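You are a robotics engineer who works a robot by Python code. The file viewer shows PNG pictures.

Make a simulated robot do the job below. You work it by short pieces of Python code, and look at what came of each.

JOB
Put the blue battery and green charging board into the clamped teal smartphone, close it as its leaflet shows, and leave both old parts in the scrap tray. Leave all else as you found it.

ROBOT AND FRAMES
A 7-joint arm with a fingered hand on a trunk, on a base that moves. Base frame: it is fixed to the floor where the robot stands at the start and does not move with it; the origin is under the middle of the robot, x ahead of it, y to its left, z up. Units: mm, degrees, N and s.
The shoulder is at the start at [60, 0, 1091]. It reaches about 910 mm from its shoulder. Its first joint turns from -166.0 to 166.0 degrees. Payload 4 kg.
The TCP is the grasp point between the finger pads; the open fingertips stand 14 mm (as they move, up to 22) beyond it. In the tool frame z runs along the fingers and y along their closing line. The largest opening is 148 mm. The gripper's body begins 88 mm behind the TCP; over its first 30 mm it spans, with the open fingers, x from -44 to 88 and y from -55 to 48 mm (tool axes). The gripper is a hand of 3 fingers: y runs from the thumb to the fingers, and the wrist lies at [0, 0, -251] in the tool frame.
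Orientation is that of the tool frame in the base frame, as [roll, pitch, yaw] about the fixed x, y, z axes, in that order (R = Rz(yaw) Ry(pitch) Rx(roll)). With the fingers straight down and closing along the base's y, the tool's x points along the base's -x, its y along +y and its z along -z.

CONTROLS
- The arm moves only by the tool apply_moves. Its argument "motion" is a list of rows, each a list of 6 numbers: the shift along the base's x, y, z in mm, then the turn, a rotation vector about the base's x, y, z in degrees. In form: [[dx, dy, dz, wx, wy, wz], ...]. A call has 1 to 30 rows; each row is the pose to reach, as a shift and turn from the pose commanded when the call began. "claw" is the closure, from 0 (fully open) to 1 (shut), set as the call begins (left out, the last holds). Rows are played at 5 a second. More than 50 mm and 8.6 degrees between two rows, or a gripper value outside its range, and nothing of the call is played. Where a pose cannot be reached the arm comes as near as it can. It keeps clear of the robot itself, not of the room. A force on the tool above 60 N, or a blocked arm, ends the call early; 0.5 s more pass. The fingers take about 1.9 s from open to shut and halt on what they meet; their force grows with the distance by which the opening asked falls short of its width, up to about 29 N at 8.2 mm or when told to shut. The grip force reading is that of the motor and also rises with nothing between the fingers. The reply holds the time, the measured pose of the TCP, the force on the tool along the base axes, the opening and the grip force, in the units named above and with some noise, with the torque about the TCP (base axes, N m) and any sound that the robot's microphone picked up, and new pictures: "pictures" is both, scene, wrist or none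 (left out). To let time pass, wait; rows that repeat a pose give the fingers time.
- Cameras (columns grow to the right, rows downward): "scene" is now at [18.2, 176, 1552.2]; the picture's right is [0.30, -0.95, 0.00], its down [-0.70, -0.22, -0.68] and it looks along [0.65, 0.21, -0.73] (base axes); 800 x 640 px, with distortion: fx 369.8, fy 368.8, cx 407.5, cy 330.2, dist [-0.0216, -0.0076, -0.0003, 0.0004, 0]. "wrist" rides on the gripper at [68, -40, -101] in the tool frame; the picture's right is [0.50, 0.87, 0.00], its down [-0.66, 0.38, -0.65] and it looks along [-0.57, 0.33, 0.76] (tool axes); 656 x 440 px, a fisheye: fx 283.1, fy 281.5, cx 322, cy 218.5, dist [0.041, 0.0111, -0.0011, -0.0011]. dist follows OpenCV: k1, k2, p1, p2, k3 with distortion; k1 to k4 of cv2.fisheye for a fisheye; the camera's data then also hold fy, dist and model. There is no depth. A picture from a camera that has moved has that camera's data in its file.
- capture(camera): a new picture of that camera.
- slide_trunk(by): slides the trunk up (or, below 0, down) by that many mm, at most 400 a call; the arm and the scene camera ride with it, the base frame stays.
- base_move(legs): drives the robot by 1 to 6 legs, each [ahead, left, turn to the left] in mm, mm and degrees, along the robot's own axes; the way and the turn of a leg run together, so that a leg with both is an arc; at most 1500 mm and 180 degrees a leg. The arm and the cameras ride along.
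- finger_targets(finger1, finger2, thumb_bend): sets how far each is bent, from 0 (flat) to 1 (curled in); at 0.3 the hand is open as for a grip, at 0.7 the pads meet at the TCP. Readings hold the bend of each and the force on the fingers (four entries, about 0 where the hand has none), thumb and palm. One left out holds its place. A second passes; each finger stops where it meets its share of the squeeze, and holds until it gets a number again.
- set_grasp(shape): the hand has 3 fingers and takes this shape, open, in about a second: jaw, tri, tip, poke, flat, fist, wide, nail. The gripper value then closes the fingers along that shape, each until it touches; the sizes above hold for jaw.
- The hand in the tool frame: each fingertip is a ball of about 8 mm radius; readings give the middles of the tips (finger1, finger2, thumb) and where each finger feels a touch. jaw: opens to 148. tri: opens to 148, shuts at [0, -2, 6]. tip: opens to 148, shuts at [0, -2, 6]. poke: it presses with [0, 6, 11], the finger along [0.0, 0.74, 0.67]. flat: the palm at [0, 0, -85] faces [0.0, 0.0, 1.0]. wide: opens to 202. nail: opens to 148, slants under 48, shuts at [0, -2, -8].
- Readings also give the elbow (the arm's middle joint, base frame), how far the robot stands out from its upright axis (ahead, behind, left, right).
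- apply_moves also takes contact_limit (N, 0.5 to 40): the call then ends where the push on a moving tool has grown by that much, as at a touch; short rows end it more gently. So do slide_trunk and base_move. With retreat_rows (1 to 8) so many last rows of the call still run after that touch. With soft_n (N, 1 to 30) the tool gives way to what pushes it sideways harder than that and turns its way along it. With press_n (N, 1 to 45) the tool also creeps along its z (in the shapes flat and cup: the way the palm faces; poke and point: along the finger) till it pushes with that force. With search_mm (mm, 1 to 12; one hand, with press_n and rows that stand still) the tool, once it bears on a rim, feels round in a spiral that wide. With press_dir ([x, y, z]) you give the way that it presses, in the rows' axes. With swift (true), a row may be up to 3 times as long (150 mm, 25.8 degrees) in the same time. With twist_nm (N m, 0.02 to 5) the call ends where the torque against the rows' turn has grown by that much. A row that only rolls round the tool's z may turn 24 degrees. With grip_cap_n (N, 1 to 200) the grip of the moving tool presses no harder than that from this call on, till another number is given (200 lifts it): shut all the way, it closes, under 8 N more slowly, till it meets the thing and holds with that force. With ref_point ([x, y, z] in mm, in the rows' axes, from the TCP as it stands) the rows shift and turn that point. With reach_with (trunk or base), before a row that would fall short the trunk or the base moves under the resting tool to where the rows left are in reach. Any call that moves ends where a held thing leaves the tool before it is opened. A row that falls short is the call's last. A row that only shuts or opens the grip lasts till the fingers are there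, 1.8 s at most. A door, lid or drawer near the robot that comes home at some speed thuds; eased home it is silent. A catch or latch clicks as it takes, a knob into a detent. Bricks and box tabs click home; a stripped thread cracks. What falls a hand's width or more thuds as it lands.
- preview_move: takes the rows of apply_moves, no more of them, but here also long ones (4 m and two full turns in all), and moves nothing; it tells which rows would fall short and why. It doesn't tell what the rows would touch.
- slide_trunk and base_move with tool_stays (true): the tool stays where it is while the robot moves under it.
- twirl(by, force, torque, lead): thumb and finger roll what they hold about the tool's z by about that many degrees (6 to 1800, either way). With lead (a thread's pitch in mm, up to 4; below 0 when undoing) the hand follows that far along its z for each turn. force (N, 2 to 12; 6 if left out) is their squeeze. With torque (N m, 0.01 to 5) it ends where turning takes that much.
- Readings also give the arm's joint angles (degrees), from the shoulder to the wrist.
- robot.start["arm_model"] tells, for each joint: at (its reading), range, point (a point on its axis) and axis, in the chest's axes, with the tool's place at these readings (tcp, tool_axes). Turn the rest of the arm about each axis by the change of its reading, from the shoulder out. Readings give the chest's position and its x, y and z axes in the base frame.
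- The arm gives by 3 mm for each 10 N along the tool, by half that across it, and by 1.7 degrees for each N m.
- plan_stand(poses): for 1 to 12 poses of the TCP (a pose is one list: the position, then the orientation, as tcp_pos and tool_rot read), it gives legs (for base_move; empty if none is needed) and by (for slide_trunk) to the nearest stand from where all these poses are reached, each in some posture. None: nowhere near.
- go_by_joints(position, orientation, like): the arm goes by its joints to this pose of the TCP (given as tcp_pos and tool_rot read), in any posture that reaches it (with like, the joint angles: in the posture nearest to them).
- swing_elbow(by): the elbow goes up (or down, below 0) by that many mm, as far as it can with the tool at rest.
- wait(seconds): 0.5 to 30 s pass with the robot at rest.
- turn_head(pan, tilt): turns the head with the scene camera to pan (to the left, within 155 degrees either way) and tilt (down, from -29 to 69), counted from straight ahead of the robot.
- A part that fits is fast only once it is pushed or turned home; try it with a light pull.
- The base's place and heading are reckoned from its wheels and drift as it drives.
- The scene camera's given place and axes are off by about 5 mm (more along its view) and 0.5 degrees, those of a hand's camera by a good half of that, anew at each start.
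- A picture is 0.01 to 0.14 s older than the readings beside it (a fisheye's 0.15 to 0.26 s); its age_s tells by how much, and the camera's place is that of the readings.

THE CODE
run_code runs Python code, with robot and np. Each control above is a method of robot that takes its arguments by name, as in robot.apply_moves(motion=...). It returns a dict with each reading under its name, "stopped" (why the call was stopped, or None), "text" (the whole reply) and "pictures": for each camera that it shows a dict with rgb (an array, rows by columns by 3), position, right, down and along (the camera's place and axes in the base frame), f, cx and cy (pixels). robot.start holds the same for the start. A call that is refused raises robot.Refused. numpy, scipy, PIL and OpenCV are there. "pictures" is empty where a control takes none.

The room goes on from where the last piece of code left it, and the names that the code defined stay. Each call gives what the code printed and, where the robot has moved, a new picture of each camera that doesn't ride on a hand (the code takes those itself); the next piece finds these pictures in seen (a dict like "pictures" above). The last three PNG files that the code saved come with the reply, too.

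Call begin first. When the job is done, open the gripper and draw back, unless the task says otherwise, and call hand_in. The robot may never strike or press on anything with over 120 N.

Request:
begin()

```text
The code runs in /workdir/runs/start0.
time_s: 0.0
tcp_pos: [281.6, -197.0, 1077.8]
tool_rot: [-180.0, 0.0, -180.0]
contact_force: [-1.3, 0.1, -0.1]
wrist_torque: [-0.02, -0.01, 0.01]
finger_gap: 147.9
grip_force: 0.1
shape: jaw
bend: [0.3, 0.3, 0.3]
finger forces: [0.0, 0.1, 0.1, 0.0, 0.1, 0.0]
fingertips: [[70.5, 41.8, 5.3], [-70.4, 40.8, 6.1], [0.3, -82.0, 6.4]]
joint angles: [34.1, -8.4, -6.9, 122.7, -1.1, 65.6, -130.5]
elbow: [47.1, 4.6, 1427.6]
trunk travel left (down, up): [-526.0, 64.0]
robot x, y, heading: [-1.5, 3.4, 0.1]
stands out: [364.0, 285.0, 341.0, 288.0]
chest position: [-0.3, 0.2, 1089.6]
chest axes: [[1.0, 0.0, 0.0], [0.0, 1.0, 0.0], [0.0, 0.0, 1.0]]
head pan, tilt: [17.7, 46.9]
at 0 s; pictures: scene
```

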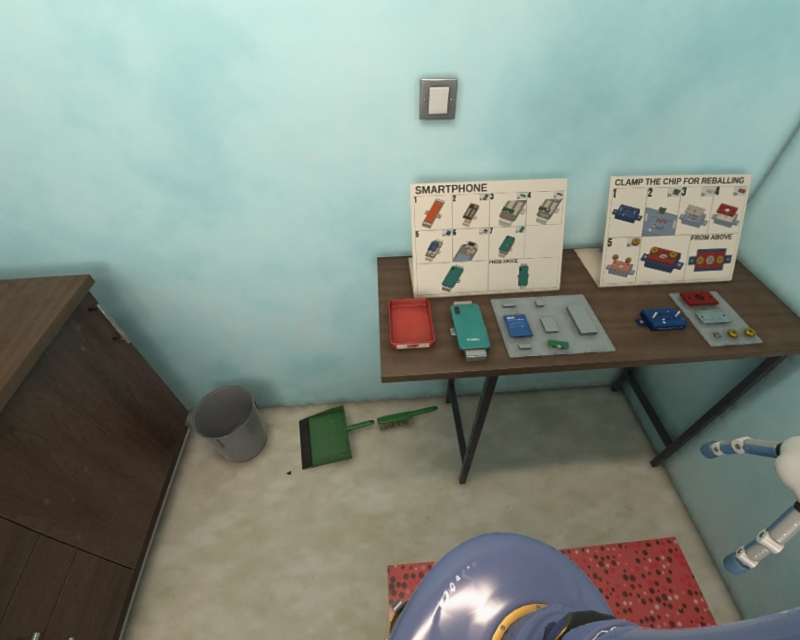

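```python
import cv2, json
from PIL import Image
s=robot.start
print(s.keys())
print({k:v for k,v in s.items() if k not in ('pictures','text')})
p=s['pictures']['scene']
print({k:v for k,v in p.items() if k!='rgb'})
im=Image.fromarray(p['rgb'])
im.crop((380,160,640,380)).resize((1300,1100),Image.LANCZOS).save('a.png')
```

```text
dict_keys(['stopped', 'text', 'time_s', 'tcp_pos', 'tool_rot', 'contact_force', 'wrist_torque', 'finger_gap', 'grip_force', 'shape', 'bend', 'finger forces', 'fingertips', 'joint angles', 'elbow', 'trunk travel left (down, up)', 'robot x, y, heading', 'stands out', 'chest position', 'chest axes', 'head pan, tilt', 'pictures', 'arm_model'])
{'stopped': None, 'time_s': 0.0, 'tcp_pos': [281.6, -197.0, 1077.8], 'tool_rot': [-180.0, 0.0, -180.0], 'contact_force': [-1.3, 0.1, -0.1], 'wrist_torque': [-0.02, -0.01, 0.01], 'finger_gap': 147.9, 'grip_force': 0.1, 'shape': 'jaw', 'bend': [0.3, 0.3, 0.3], 'finger forces': [0.0, 0.1, 0.1, 0.0, 0.1, 0.0], 'fingertips': [[70.5, 41.8, 5.3], [-70.4, 40.8, 6.1], [0.3, -82.0, 6.4]], 'joint angles': [34.1, -8.4, -6.9, 122.7, -1.1, 65.6, -130.5], 'elbow': [47.1, 4.6, 1427.6], 'trunk travel left (down, up)': [-526.0, 64.0], 'robot x, y, heading': [-1.5, 3.4, 0.1], 'stands out': [364.0, 285.0, 341.0, 288.0], 'chest position': [-0.3, 0.2, 1089.6], 'chest axes': [[1.0, 0.0, 0.0], [0.0, 1.0, 0.0], [0.0, 0.0, 1.0]], 'head pan, tilt': [17.7, 46.9], 'arm_model': {'at': [34.1, -8.39, -6.89, 122.74, -1.1, 65.6, -130.46], 'range': [[-164.0, 164.0], [-84.0, 118.0], [-147.0, 147.0], [2.0, 147.0], [-164.0, 164.0], [-115.0, 115.0], [-172.0, 172.0]], 'point': [[60.0, 0.0, -161.7], [60.0, 0.0, 0.2], [47.8, 8.2, 100.1], [46.6, 3.8, 338.5], [129.3, -67.7, 329.0], [281.7, -197.7, 238.1], [281.7, -197.7, 168.1]], 'axis': [[0.0, 0.0, -1.0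], [0.5607, 0.828, 0.0], [-0.1208, 0.0818, 0.9893], [0.6549, 0.7555, 0.0175], [0.6928, -0.591, -0.4132], [0.649, 0.7608, 0.0001], [0.0001, 0.0001, -1.0]], 'slides': [False, False, False, False, False, False, False], 'tcp': [281.7, -197.7, -12.6], 'tool_axes': [[-1.0, 0.0, -0.0001], [0.0, 1.0, 0.0001], [0.0001, 0.0001, -1.0]]}}
{'position': array([  18.2,  176. , 1552.2]), 'right': array([ 0.3044, -0.9525,  0.    ]), 'down': array([-0.6956, -0.2224, -0.6831]), 'along': array([ 0.6507,  0.208 , -0.7303]), 'f': 369.8, 'cx': 407.5, 'cy': 330.2, 'fy': 368.8, 'dist': array([-0.0216, -0.0076, -0.0003,  0.0004,  0.    ]), 'model': 'radial', 'age_s': 0.03}
at 0 s; pictures: a.png
```

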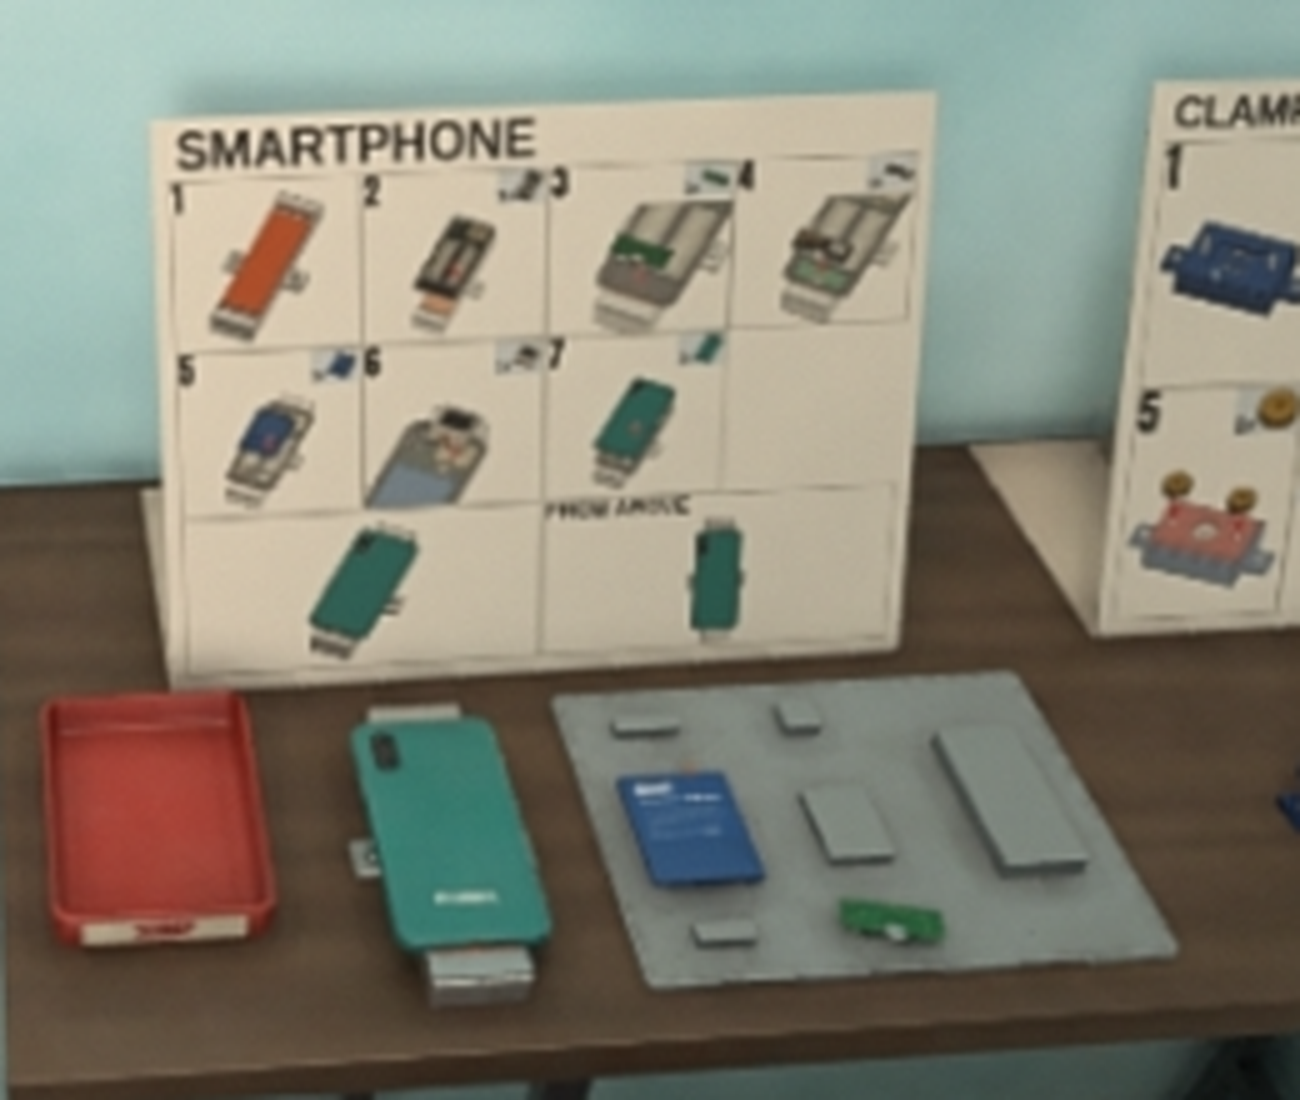

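```python
from scipy.spatial.transform import Rotation as Rot
def Kof(p): return np.array([[p['f'],0,p['cx']],[0,p.get('fy',p['f']),p['cy']],[0,0,1.]])
def Rof(p): return np.array([p['right'],p['down'],p['along']]).T
def ray(p,uv):
    uv=np.array(uv,float).reshape(-1,1,2)
    if len(p['dist'])==4:
        n=cv2.fisheye.undistortPoints(uv,Kof(p),np.array(p['dist'],float))
    else:
        n=cv2.undistortPoints(uv,Kof(p),np.array(p['dist'],float))
    n=n.reshape(-1,2)
    d=np.c_[n,np.ones(len(n))]@Rof(p).T
    return d/np.linalg.norm(d,axis=1)[:,None]
def onz(p,uv,z):
    d=ray(p,uv); o=np.array(p['position'])
    return o+d*((z-o[2])/d[:,2])[:,None]
def proj(p,P):
    P=np.array(P,float).reshape(-1,3)
    c=(P-np.array(p['position']))@Rof(p)
    if len(p['dist'])==4:
        r=np.hypot(c[:,0],c[:,1]); th=np.arctan2(r,c[:,2]); k=p['dist']
        td=th*(1+k[0]*th**2+k[1]*th**4+k[2]*th**6+k[3]*th**8)
        sc=td/np.maximum(r,1e-9)
        return np.c_[p['f']*c[:,0]*sc+p['cx'],p['fy']*c[:,1]*sc+p['cy']]
    uv,_=cv2.projectPoints(c.reshape(-1,1,3),np.zeros(3),np.zeros(3),Kof(p),np.array(p['dist'],float))
    return uv.reshape(-1,2)
def tri(obs):
    A=np.zeros((3,3));b=np.zeros(3)
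    for p,uv in obs:
        d=ray(p,uv)[0];M=np.eye(3)-np.outer(d,d);A+=M;b+=M@np.array(p['position'])
    X=np.linalg.solve(A,b)
    return X,[np.round(proj(p,X)[0]-uv,1) for p,uv in obs]
def crop(p,box,sc,name):
    im=Image.fromarray(p['rgb']).crop(box)
    im.resize((int(im.width*sc),int(im.height*sc)),Image.BICUBIC).save(name)
np.set_printoptions(precision=1,suppress=True,linewidth=160)
p0=s['pictures']['scene']
for z in (700,750,800,850,900):
    print(z,onz(p0,[(382,376),(790,348),(378,258),(470,328),(412,325),(550,325)],z)[:,:2].tolist().__repr__()[:0],onz(p0,[(382,376),(790,348),(378,258),(470,328),(412,325),(550,325)],z)[:,:2].ravel())
print(onz(p0,[(462,483),(655,465),(260,408),(600,390),(388,567),(675,538),(720,640)],0))
w=robot.capture(camera='wrist')
print(w['text']); 
pw=w['pictures']['wrist'];print({k:v for k,v in pw.items() if k!='rgb'})
Image.fromarray(pw['rgb']).save('w.png')
```

```text
700  [ 586.1  433.3 1067.4 -740.8 1107.9  644.1  847.   232.6  803.6  412.   938.4   -9.6]
750  [ 552.8  418.2 1005.9 -687.  1044.   616.7  798.4  229.3  757.6  398.1  884.4    1.3]
800  [ 519.5  403.1  944.3 -633.2  980.   589.2  749.8  226.   711.5  384.3  830.4   12.1]
850  [ 486.2  388.   882.8 -579.4  916.1  561.7  701.1  222.7  665.4  370.4  776.4   23. ]
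900  [ 452.8  372.9  821.2 -525.6  852.2  534.3  652.5  219.4  619.3  356.6  722.4   33.9]
[[ 639.5  136.9    0. ]
 [ 963.4 -647.1    0. ]
 [ 694.  1138.7    0. ]
 [1302.5 -427.8    0. ]
 [ 259.8  327.5    0. ]
 [ 672.5 -688.6    0. ]
 [ 372.1 -798.1    0. ]]
taken
{'position': array([ 213.6, -237.4, 1177.8]), 'right': array([-0.5,  0.9,  0. ]), 'down': array([0.7, 0.4, 0.7]), 'along': array([ 0.6,  0.3, -0.8]), 'f': 283.1, 'cx': 322.0, 'cy': 218.5, 'fy': 281.5, 'dist': array([ 0.,  0., -0., -0.]), 'model': 'fisheye', 'age_s': 0.227}
at 0 s; pictures: w.png
```

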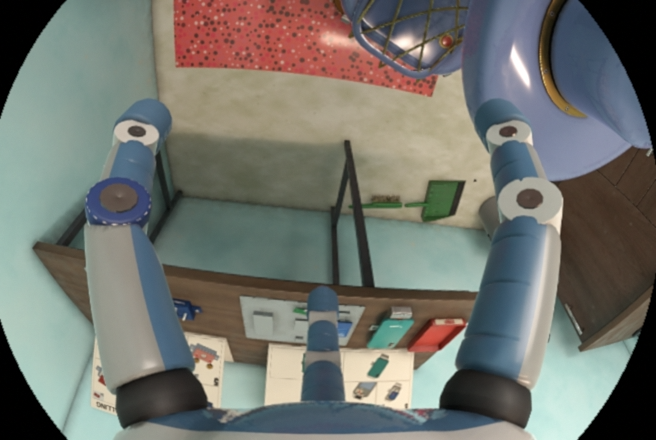

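```python
crop(pw,(220,260,490,420),5,'a.png')
print(tri([(p0,(470,328)),(pw,(391,331))]))
print(tri([(p0,(476,357)),(pw,(402,312))]))
print(tri([(p0,(412,346)),(pw,(452,322))]))
print(tri([(p0,(615,350)),(pw,(241,297))]))
print(tri([(p0,(462,483)),(pw,(347,141))]))
```

```text
(array([676.4, 221.6, 872.6]), [array([-0.4,  0.7]), array([-0.5,  0.7])])
(array([597.3, 189.3, 865.6]), [array([ 0.1, -0.3]), array([ 0.2, -0.3])])
(array([578.2, 343.6, 871.2]), [array([-0.,  0.]), array([0., 0.])])
(array([ 732.7, -135.7,  854.7]), [array([ 0.2, -0.2]), array([ 0.2, -0.2])])
(array([636.9, 136.8,   2.1]), [array([-0.1,  0.4]), array([-0.1,  0.3])])
at 0 s; pictures: a.png
```

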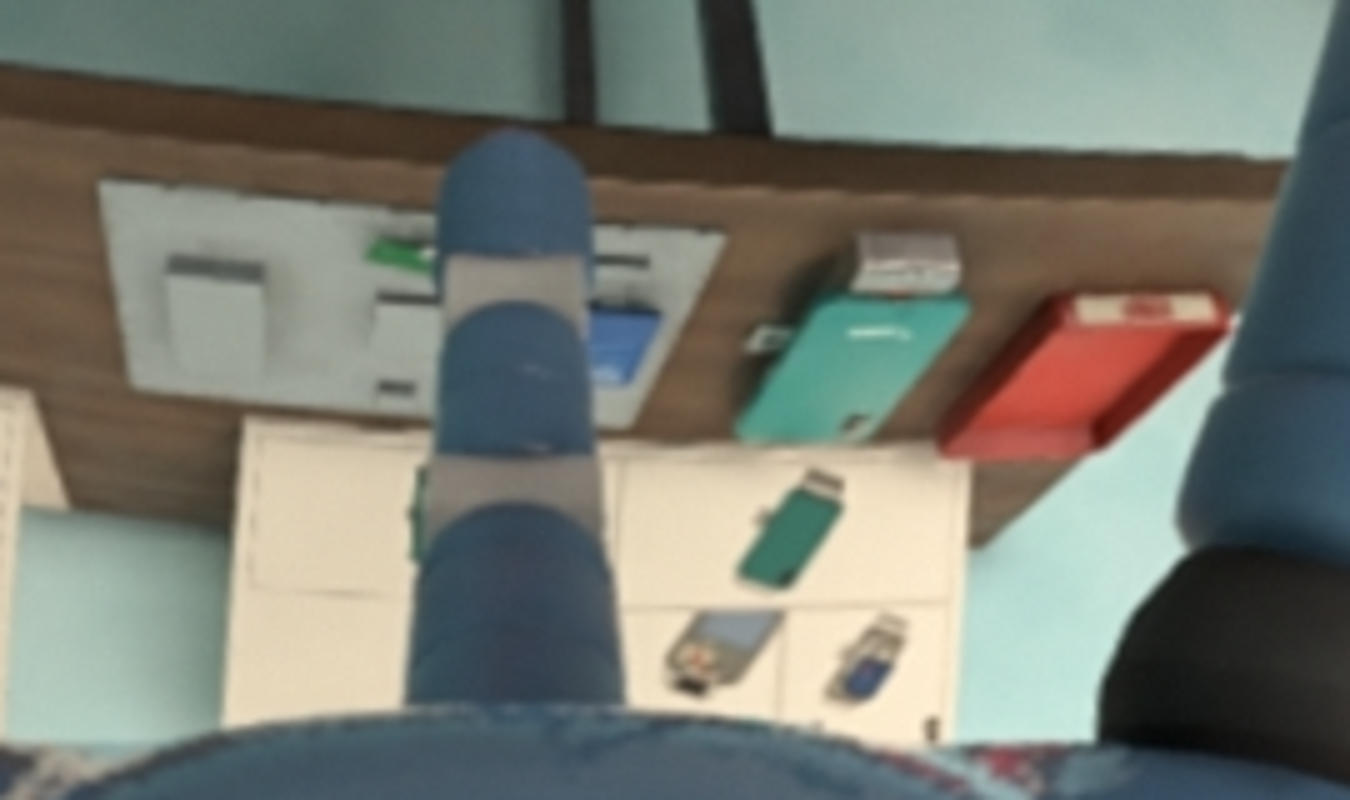

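```python
r=robot.base_move(legs=[[245,-40,0],[0,0,22.3]])
print(r['text'])
r=robot.turn_head(pan=-15,tilt=48)
print(r['text'])
p=r['pictures']['scene']
```

```text
time_s: 3.4
tcp_pos: [585.1, -109.0, 1077.1]
tool_rot: [-180.0, 0.1, -156.7]
contact_force: [0.0, 0.1, 0.1]
wrist_torque: [0.01, -0.02, 0.01]
finger_gap: 147.9
grip_force: 0.1
shape: jaw
bend: [0.3, 0.3, 0.3]
finger forces: [0.0, 0.1, 0.1, 0.0, 0.1, 0.0]
fingertips: [[70.5, 41.8, 5.3], [-70.4, 40.8, 6.1], [0.3, -82.0, 6.4]]
joint angles: [34.1, -8.4, -6.9, 122.7, -1.1, 65.6, -130.4]
elbow: [291.4, -17.3, 1428.9]
trunk travel left (down, up): [-526.0, 64.0]
robot x, y, heading: [250.8, -38.6, 23.4]
stands out: [364.0, 354.0, 341.0, 327.0]
chest position: [247.5, -39.6, 1090.4]
chest axes: [[0.9187, 0.3951, 0.0], [-0.3951, 0.9187, 0.0], [0.0, 0.0, 1.0]]
head pan, tilt: [17.7, 46.9]
time_s: 4.8
tcp_pos: [585.0, -109.0, 1077.1]
tool_rot: [-180.0, 0.1, -156.7]
contact_force: [0.2, 0.3, -0.6]
wrist_torque: [-0.03, 0.0, -0.02]
finger_gap: 147.9
grip_force: 0.1
shape: jaw
bend: [0.3, 0.3, 0.3]
finger forces: [0.0, 0.0, 0.1, 0.1, 0.1, 0.1]
fingertips: [[70.5, 41.8, 5.3], [-70.4, 40.8, 6.1], [0.3, -82.0, 6.4]]
joint angles: [34.1, -8.4, -6.9, 122.7, -1.1, 65.6, -130.5]
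elbow: [291.4, -17.3, 1428.9]
trunk travel left (down, up): [-526.0, 64.0]
robot x, y, heading: [250.8, -38.6, 23.4]
stands out: [364.0, 354.0, 320.0, 327.0]
chest position: [247.4, -39.5, 1090.4]
chest axes: [[0.9187, 0.395, 0.0], [-0.395, 0.9187, 0.0], [0.0, 0.0, 1.0]]
head pan, tilt: [-15.0, 48.1]
at 5 s; pictures: scene
```

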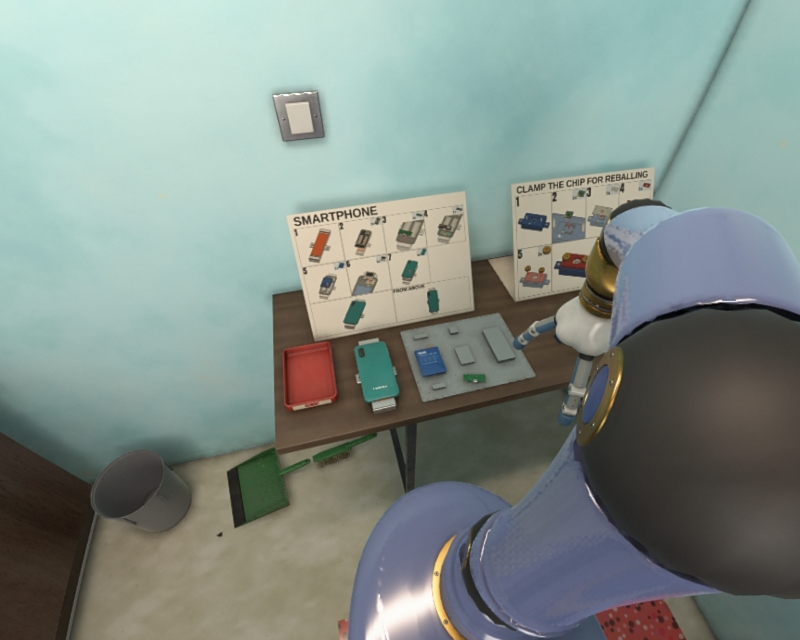

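```python
p1=r['pictures']['scene']
TH=22.3
def setTH(t):
    global TH,RT
    TH=t; RT=Rot.from_euler('z',TH,degrees=True).as_matrix()
setTH(22.3)
def toT(P): return np.array(P,float)@RT
def toB(P): return np.array(P,float)@RT.T
for a,b,n in [((410,184),(287,216),'leafTL'),((567,178),(466,192),'leafTR'),((414,297),(314,340),'leafBL'),((559,290),(474,310),'leafBR'),((382,376),(276,447),'tableFL'),((378,258),(273,294),'tableBL'),((615,350),(535,376),'matFR'),((510,357),(423,402),'matFL'),((491,299),(401,332),'matBL'),((583,294),(499,314),'matBR'),((611,177),(512,184),'leaf2TL')]:
    X,e=tri([(p0,a),(p1,b)]);print(n,toT(X),e)
crop(p1,(270,180,550,430),4.5,'a.png')
```

```text
leafTL [ 977.6   78.3 1129.8] [array([-0.1, -0.1]), array([0.1, 0.1])]
leafTR [ 974.1 -323.8 1134.3] [array([-0.2, -0.2]), array([0.2, 0.3])]
leafBL [844.5  78.1 871.2] [array([-0.4, -0.5]), array([0.5, 0.5])]
leafBR [ 856.2 -339.6  860. ] [array([-1. , -0.9]), array([1.1, 0.9])]
tableFL [597.5 175.6 852.1] [array([-0.6, -0.7]), array([0.7, 0.7])]
tableBL [1034.9  173.   871.8] [array([-0.5, -0.9]), array([0.7, 0.9])]
matFR [ 628.8 -401.9  853.6] [array([-1.1, -0.6]), array([1.2, 0.6])]
matFL [ 622.3 -133.1  860.5] [array([-0.5, -0.4]), array([0.6, 0.4])]
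matBL [ 818.9 -131.5  871.5] [array([-0.4, -0.5]), array([0.5, 0.4])]
matBR [ 810.1 -385.6  880.5] [array([-0.8, -0.5]), array([0.8, 0.5])]
leaf2TL [ 982.1 -444.4 1133. ] [array([-0.9, -1.2]), array([1.1, 1.3])]
at 5 s; pictures: a.png
```

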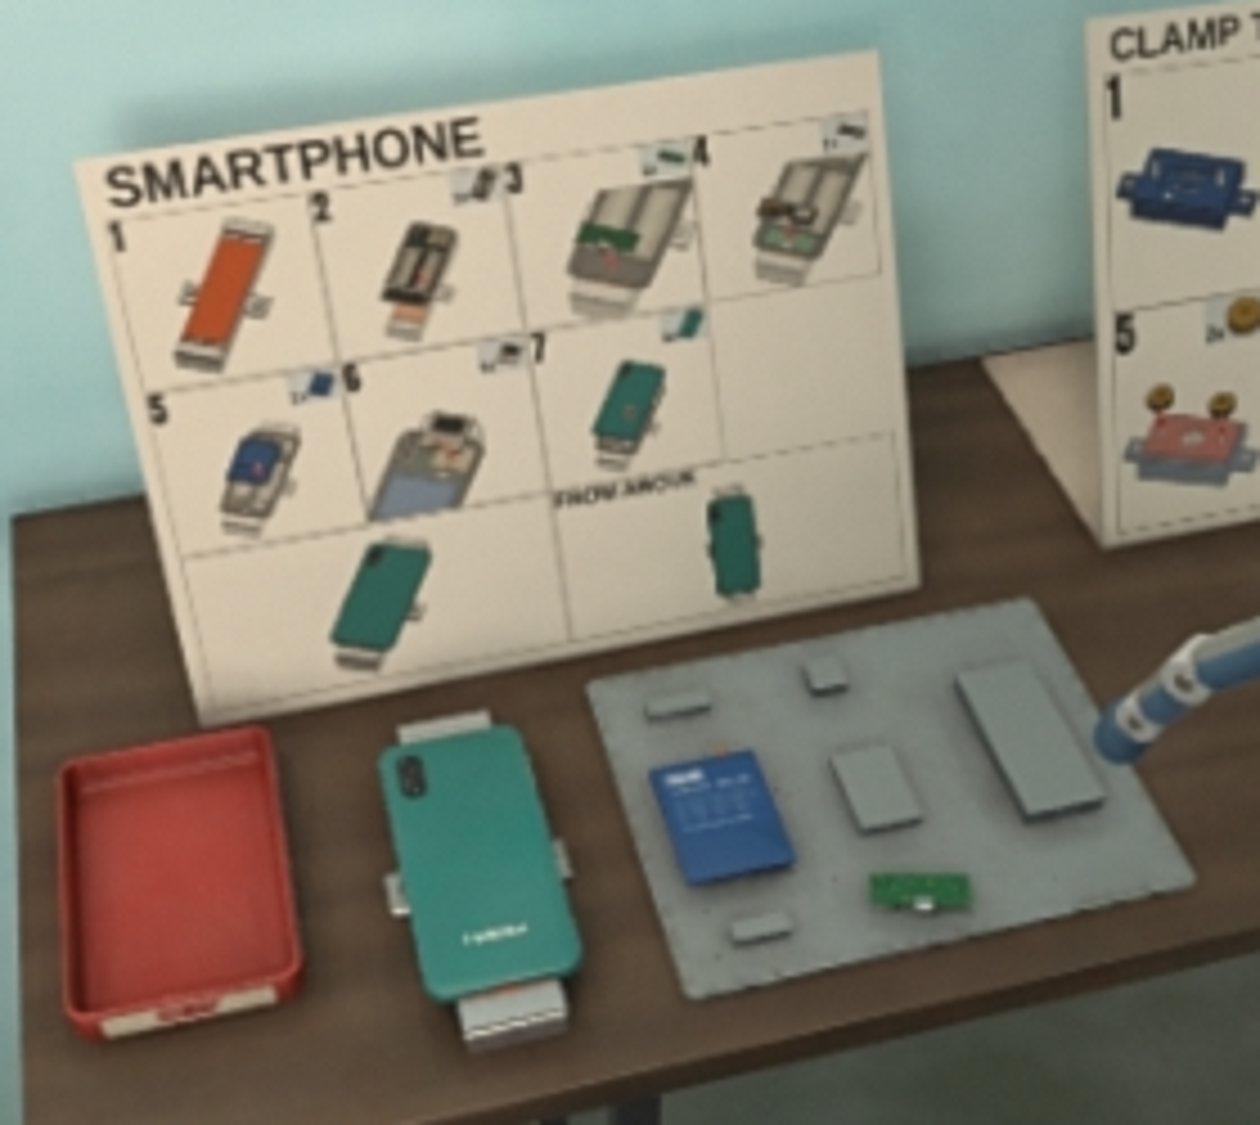

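```python
R0=np.diag([-1.,1,-1])
def Rz(a): return Rot.from_euler('z',a,degrees=True).as_matrix()
def Ry(a): return Rot.from_euler('y',a,degrees=True).as_matrix()
def Rx(a): return Rot.from_euler('x',a,degrees=True).as_matrix()
def down(psi): return Rz(psi)@R0
S={}
def meas(r):
    return toT(r['tcp_pos']), RT.T@Rot.from_euler('xyz',r['tool_rot'],degrees=True).as_matrix()
def sync(r):
    S['p'],S['R']=meas(r); S['r']=r
def rowsto(p,R,step=30,astep=6,p0=None,Rs=None):
    pc,Rc=S['p'],S['R']
    a=pc if p0 is None else np.array(p0,float); Ra=Rc if Rs is None else Rs
    d=np.array(p,float)-a; w=Rot.from_matrix(R@Ra.T).as_rotvec()
    n=max(1,int(np.ceil(max(np.linalg.norm(d)/step,np.degrees(np.linalg.norm(w))/astep)-1e-6)))
    out=[]
    for i in range(1,n+1):
        out.append((a+d*i/n,Rot.from_rotvec(w*i/n).as_matrix()@Ra))
    return out
def mkrows(poses):
    return [list(map(float,np.r_[toB(p-S['p']),toB(Rot.from_matrix(R@S['R'].T).as_rotvec(degrees=True))])) for p,R in poses]
def brief(r):
    p,R=meas(r); e=Rot.from_matrix(R@R0.T).as_euler('xyz',degrees=True)
    print('t',r['time_s'],'p',p,'rpy',e,'F',toT(r['contact_force']),'gap',r['finger_gap'],'grip',r['grip_force'],'ff',r['finger forces'],'| stop:',r['stopped'])
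    ex=[l for l in r['text'].split('\n') if l.split(':')[0] not in KN]
    if ex: print('   ',ex)
KN={'time_s','tcp_pos','tool_rot','contact_force','wrist_torque','finger_gap','grip_force','shape','bend','finger forces','fingertips','joint angles','elbow','trunk travel left (down, up)','robot x, y, heading','stands out','chest position','chest axes','head pan, tilt'}
def play(poses,quiet=False,**kw):
    r=None
    while poses:
        ch,poses=poses[:30],poses[30:]
        r=robot.apply_moves(motion=mkrows(ch),**kw); S['r']=r
        if r['stopped'] or 'press_n' in kw or 'soft_n' in kw:
            sync(r); break
        S['p'],S['R']=ch[-1]
        pm,Rm=meas(r)
        if np.linalg.norm(pm-S['p'])>8: print('OFF TARGET',pm-S['p']); sync(r); break
    if not quiet: brief(r)
    return r
def go(p=None,R=None,step=30,astep=6,hold=0,**kw):
    p=S['p'] if p is None else np.array(p,float); R=S['R'] if R is None else R
    ps=rowsto(p,R,step,astep); ps+= [ps[-1]]*hold
    return play(ps,**kw)
def rel(d,**kw): return go(S['p']+np.array(d,float),**kw)
def prev(p,R):
    return robot.preview_move(motion=mkrows(rowsto(p,R,60,15)))['text']
CAM=np.array([68,-40,-101.])
PICS={}
def snap(name,save=True,sc=2):
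    robot.wait(seconds=0.5)
    p=robot.capture(camera='wrist')['pictures']['wrist']; PICS[name]=p
    if save:
        im=Image.fromarray(p['rgb']).rotate(180); im.resize((im.width*sc,im.height*sc),Image.BICUBIC).save(name+'.png')
    return p
def virt(p,target,up,half,npx=900,name=None):
    # pinhole-like view onto a plane through target, normal n = right x up ; all in T frame
    pass
def ortho(p,c,ex,ey,w,h,res,name=None):
    # sample plane: centre c, ex to the right, ey up (T frame); w,h in mm; res px/mm
    xs=(np.arange(int(w*res))+.5)/res-w/2; ys=h/2-(np.arange(int(h*res))+.5)/res
    X,Y=np.meshgrid(xs,ys)
    P=np.array(c,float)+X[...,None]*np.array(ex,float)+Y[...,None]*np.array(ey,float)
    uv=proj(p,toB(P.reshape(-1,3))).reshape(X.shape+(2,)).astype(np.float32)
    im=cv2.remap(p['rgb'],uv[...,0],uv[...,1],cv2.INTER_CUBIC)
    if name: Image.fromarray(im).save(name)
    return im
sync(r)
print(S['p'])
LN=np.array([-0.912,0,0.41]); LU=np.array([0.41,0,0.912]); LP=np.array([850,0,850.])
HP=np.array([[71,41,6],[-71,41,6],[0,-82,6],[68,-40,-101],[-79,49,-40],[79,49,-40],[0,-90,-40],[-44,48,-100]])
def leafpose(v,s,dist,tilt):
    R=Ry(-tilt)@down(-30)
    tgt=LP+LU*s+np.array([0,v,0])
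    d=R@np.array([-0.57,0.33,0.76])*np.cos(np.radians(15))+R@np.array([0.66,-0.38,0.65])*np.sin(np.radians(15))
    c=tgt-d*dist
    p=c-R@CAM
    pts=p+HP@R.T
    print('p',p,'view',d,'clear leaflet',((pts-LP)@LN).min(),'min z',pts[:,2].min())
    return p,R
for tilt in (25,35,45):
    p,R=leafpose(-130,200,220,tilt); print(prev(p,R))
```

```text
[ 499.9 -322.8 1077.1]
p [ 874.7 -129.6 1113.3] view [ 0.8  0.  -0.6] clear leaflet 27.284794412899004 min z 1090.528622845974
every row is in reach
fingertips at the last pose, as now bent (base frame): [[800.0, 264.0, 1091.0], [930.0, 241.0, 1143.0], [854.0, 133.0, 1091.0]]
p [ 861.6 -129.6 1102.1] view [ 0.9  0.  -0.5] clear leaflet 45.701502767110306 min z 1073.6901765111097
every row is in reach
fingertips at the last pose, as now bent (base frame): [[792.0, 261.0, 1074.0], [912.0, 233.0, 1145.0], [846.0, 129.0, 1074.0]]
p [ 850.5 -129.6 1088.8] view [ 0.9  0.  -0.3] clear leaflet 62.729594085819286 min z 1055.5971490567927
every row is in reach
fingertips at the last pose, as now bent (base frame): [[786.0, 259.0, 1056.0], [894.0, 226.0, 1143.0], [840.0, 127.0, 1056.0]]
at 5 s; pictures: scene
```

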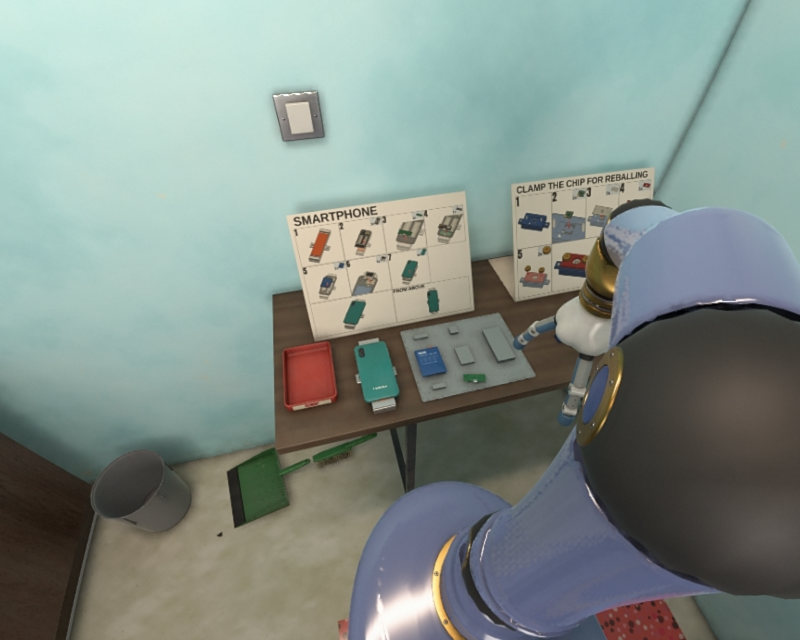

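```python
p,R=leafpose(-130,200,230,45)
go(p,R)
pp=snap('l0')
ortho(pp,LP+LU*160+[0,-125,0],[0,-1,0],LU,440,340,3,'a.png');
```

```text
p [ 841.  -129.6 1092.1] view [ 0.9  0.  -0.3] clear leaflet 72.7231844720949 min z 1058.8728532123087
t 8.0 p [ 842.2 -130.3 1091.9] rpy [ 26.5 -37.4 -39.1] F [0.3 0.2 0.2] gap 147.9 grip 0.0 ff [0.0, 0.1, 0.1, 0.0, 0.1, 0.0] | stop: None
    ["joints allow a turn about the tool's z of: [290.0, -170.0]"]
at 8 s; pictures: scene, l0.png, a.png
```

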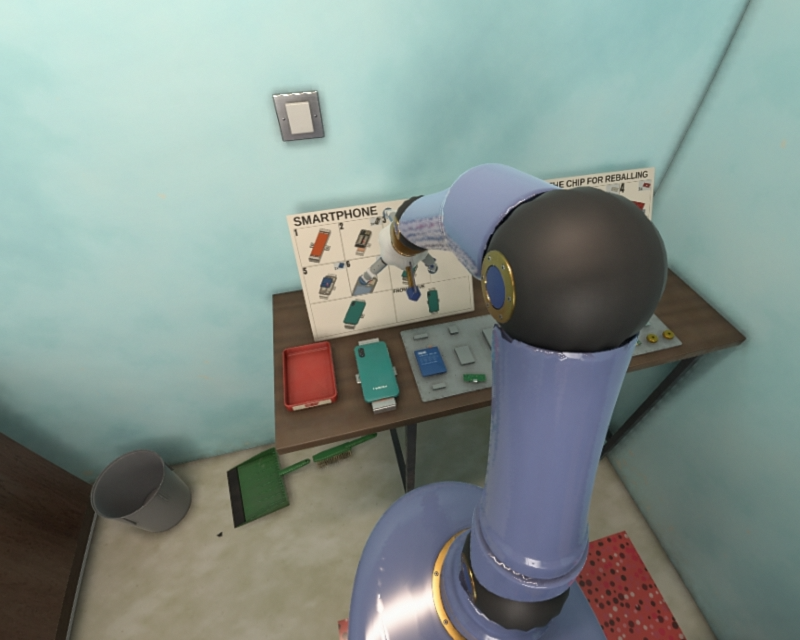

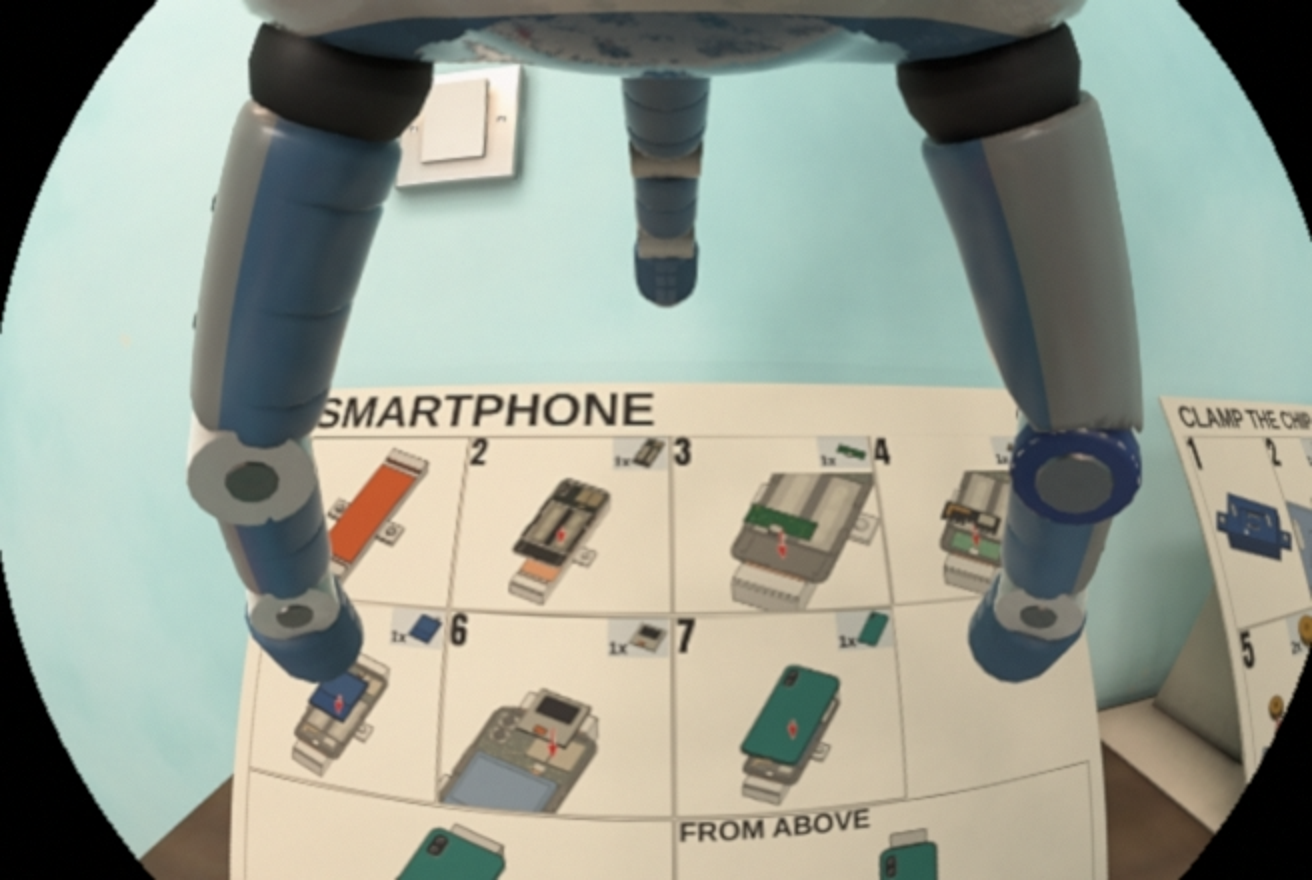

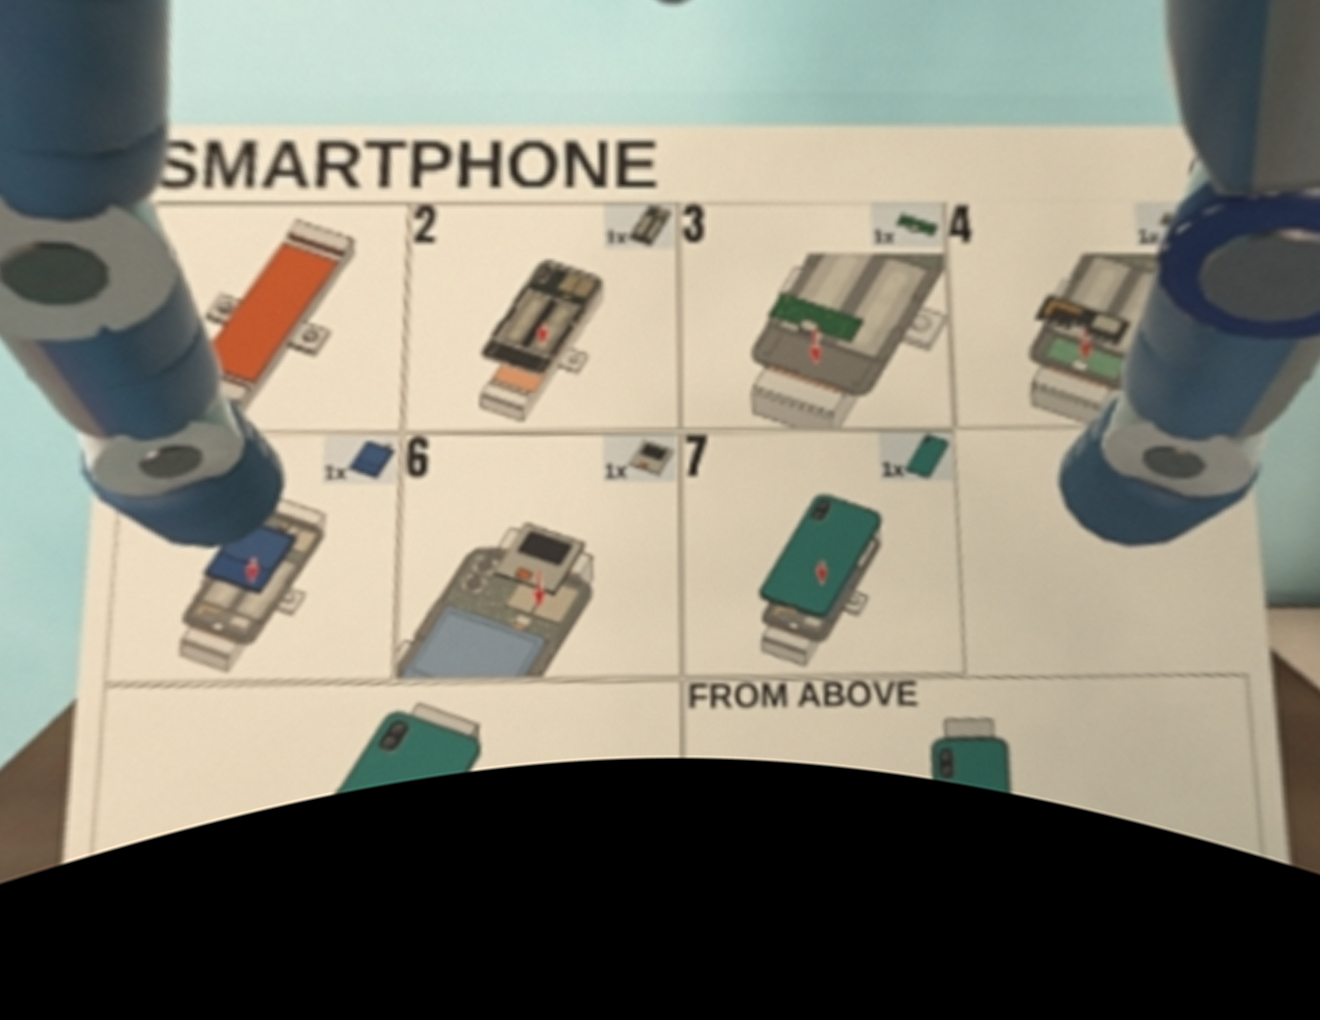

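```python
LP=np.array([838,0,850.]); LU=np.array([139,0,282.]);LU/=np.linalg.norm(LU); LN=np.array([-LU[2],0,LU[0]])
p,R=leafpose(-225,215,185,45)
go(p,R)
pp=snap('l1',save=False)
ortho(pp,LP+LU*220+[0,-225,0],[0,-1,0],LU,220,120,6,'a.png');
p,R=leafpose(-30,145,185,45)
go(p,R)
pp=snap('l2',save=False)
ortho(pp,LP+LU*150+[0,-30,0],[0,-1,0],LU,220,120,6,'b.png');
```

```text
p [ 884.8 -224.5 1087.8] view [ 0.9  0.  -0.3] clear leaflet 31.13163293577156 min z 1054.577998092315
t 9.7 p [ 883.9 -224.1 1089. ] rpy [ 26.3 -37.4 -38.9] F [ 0.6  0.4 -0.2] gap 147.9 grip 0.1 ff [0.1, 0.1, 0.1, 0.1, 0.1, 0.2] | stop: None
    ["joints allow a turn about the tool's z of: [300.0, -150.0]"]
p [ 853.8  -29.5 1025. ] view [ 0.9  0.  -0.3] clear leaflet 31.131632935771602 min z 991.7909890198124
t 12.1 p [ 851.8  -30.4 1023.8] rpy [ 26.4 -37.4 -39. ] F [ 0.1 -0.5  0.1] gap 147.9 grip 0.1 ff [0.0, 0.0, 0.0, 0.0, 0.0, 0.1] | stop: None
    ["joints allow a turn about the tool's z of: [290.0, -200.0]"]
at 13 s; pictures: scene, a.png, b.png
```

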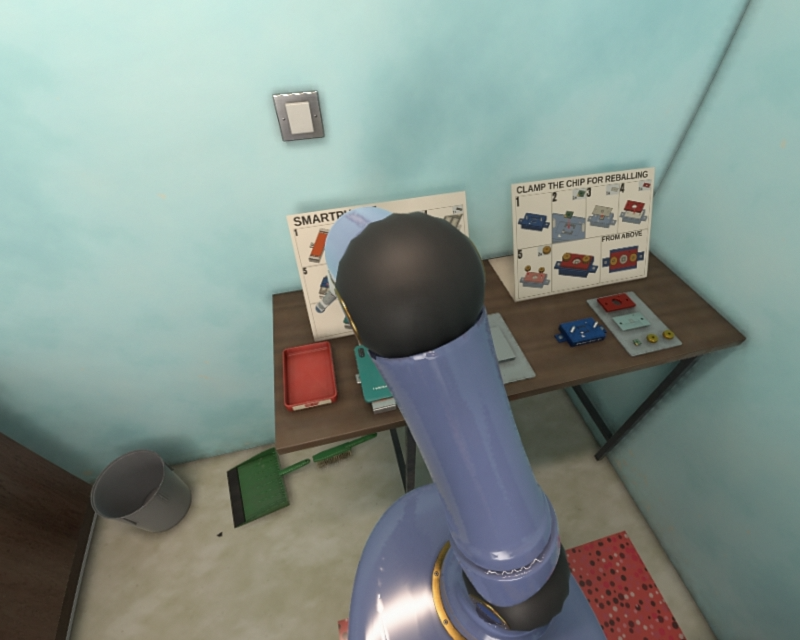

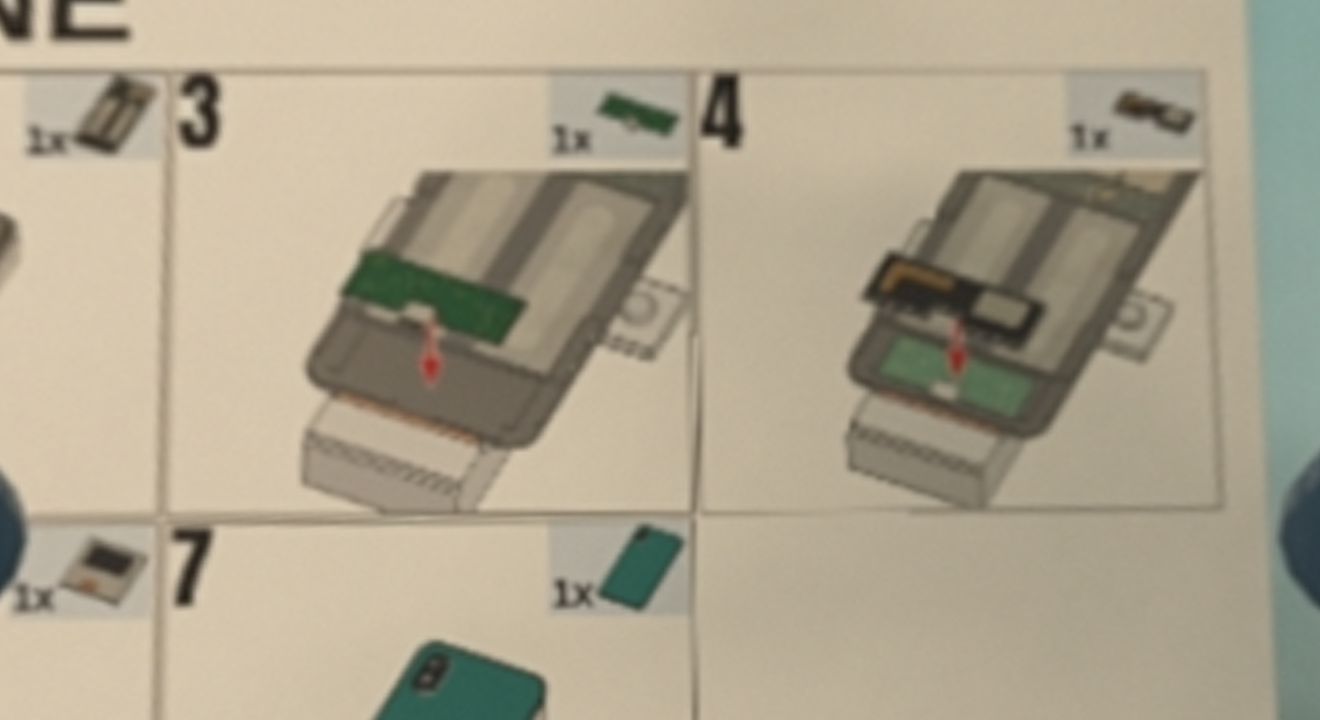

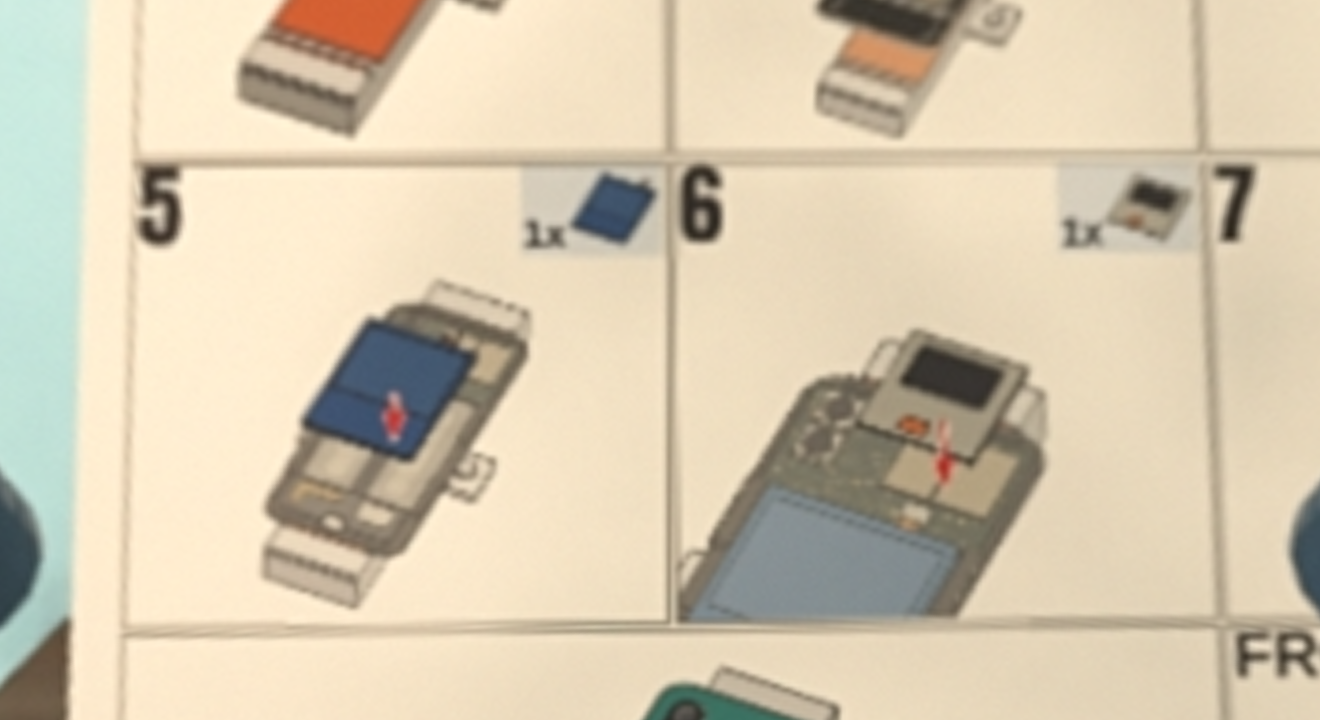

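```python
def lookpose(tgt,dist,psi,tilt,off=12):
    # camera heading = psi+30 ; tilt<0 -> camera looks more steeply down
    R=Rz(psi+30)@Ry(-tilt)@down(-30)
    d=R@np.array([-0.57,0.33,0.76])*np.cos(np.radians(off))+R@np.array([0.66,-0.38,0.65])*np.sin(np.radians(off))
    p=np.array(tgt,float)-d*dist-R@CAM
    pts=p+HP@R.T
    print('p',p,'view',d,'clear leaflet',((pts-LP)@LN).min().round(),'min z',pts[:,2].min().round())
    return p,R
def snap(name,save=True,sc=2):
    w=robot.wait(seconds=0.6)
    p=robot.capture(camera='wrist')['pictures']['wrist']; p['read']=w; PICS[name]=p
    if save:
        im=Image.fromarray(p['rgb']).rotate(180); im.resize((im.width*sc,im.height*sc),Image.BICUBIC).save(name+'.png')
    return p
def top(p,u,v,z,w,h,res,name=None,grid=0):
    im=ortho(p,[u,v,z],[0,-1,0],[1,0,0],w,h,res).copy()
    if grid:
        for vv in np.arange(np.ceil((v-w/2)/grid)*grid,v+w/2,grid):
            x=int(round((v+w/2-vv)*res-.5)); cv2.line(im,(x,0),(x,12),(255,255,0),1); cv2.putText(im,'%d'%vv,(x-14,26),0,0.42,(255,255,0),1)
            for uu in np.arange(np.ceil((u-h/2)/grid)*grid,u+h/2,grid):
                y=int(round((u+h/2-uu)*res-.5)); cv2.drawMarker(im,(x,y),(255,255,0),0,5,1)
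        for uu in np.arange(np.ceil((u-h/2)/grid)*grid,u+h/2,grid):
            y=int(round((u+h/2-uu)*res-.5)); cv2.line(im,(0,y),(12,y),(255,255,0),1); cv2.putText(im,'%d'%uu,(14,y+4),0,0.42,(255,255,0),1)
    if name: Image.fromarray(im).save(name)
    return im
go([740,-50,1040],down(-30))
p,R=lookpose([715,-50,875],200,-30,-20)
print(prev(p,R))
go(p,R)
pp=snap('a0')
top(pp,715,-50,875,200,220,5,'a.png',20);
print(S['r']['joint angles'],S['r']['trunk travel left (down, up)'])
```

```text
t 14.5 p [ 739.   -51.5 1040.4] rpy [  0.1   0.  -30. ] F [-0.3 -0.4  0.5] gap 147.9 grip 0.1 ff [0.1, 0.0, 0.0, 0.0, 0.0, 0.0] | stop: None
    ["joints allow a turn about the tool's z of: [270.0, -130.0]"]
p [723.4 -49.6 951.5] view [ 0.2  0.  -1. ] clear leaflet 60.0 min z 918.0
every row is in reach
fingertips at the last pose, as now bent (base frame): [[624.0, 278.0, 961.0], [758.0, 256.0, 918.0], [678.0, 147.0, 961.0]]
t 15.8 p [722.5 -50.4 950.3] rpy [-10.2  17.5 -31.5] F [ 0.2 -0.3  0.5] gap 147.9 grip 0.1 ff [0.0, 0.1, 0.1, 0.0, 0.0, 0.0] | stop: None
    ["joints allow a turn about the tool's z of: [260.0, -160.0]"]
[-16.2, 40.8, -13.6, 81.3, 11.1, 79.2, -58.9] [-526.0, 64.0]
at 16 s; pictures: scene, a0.png, a.png
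```

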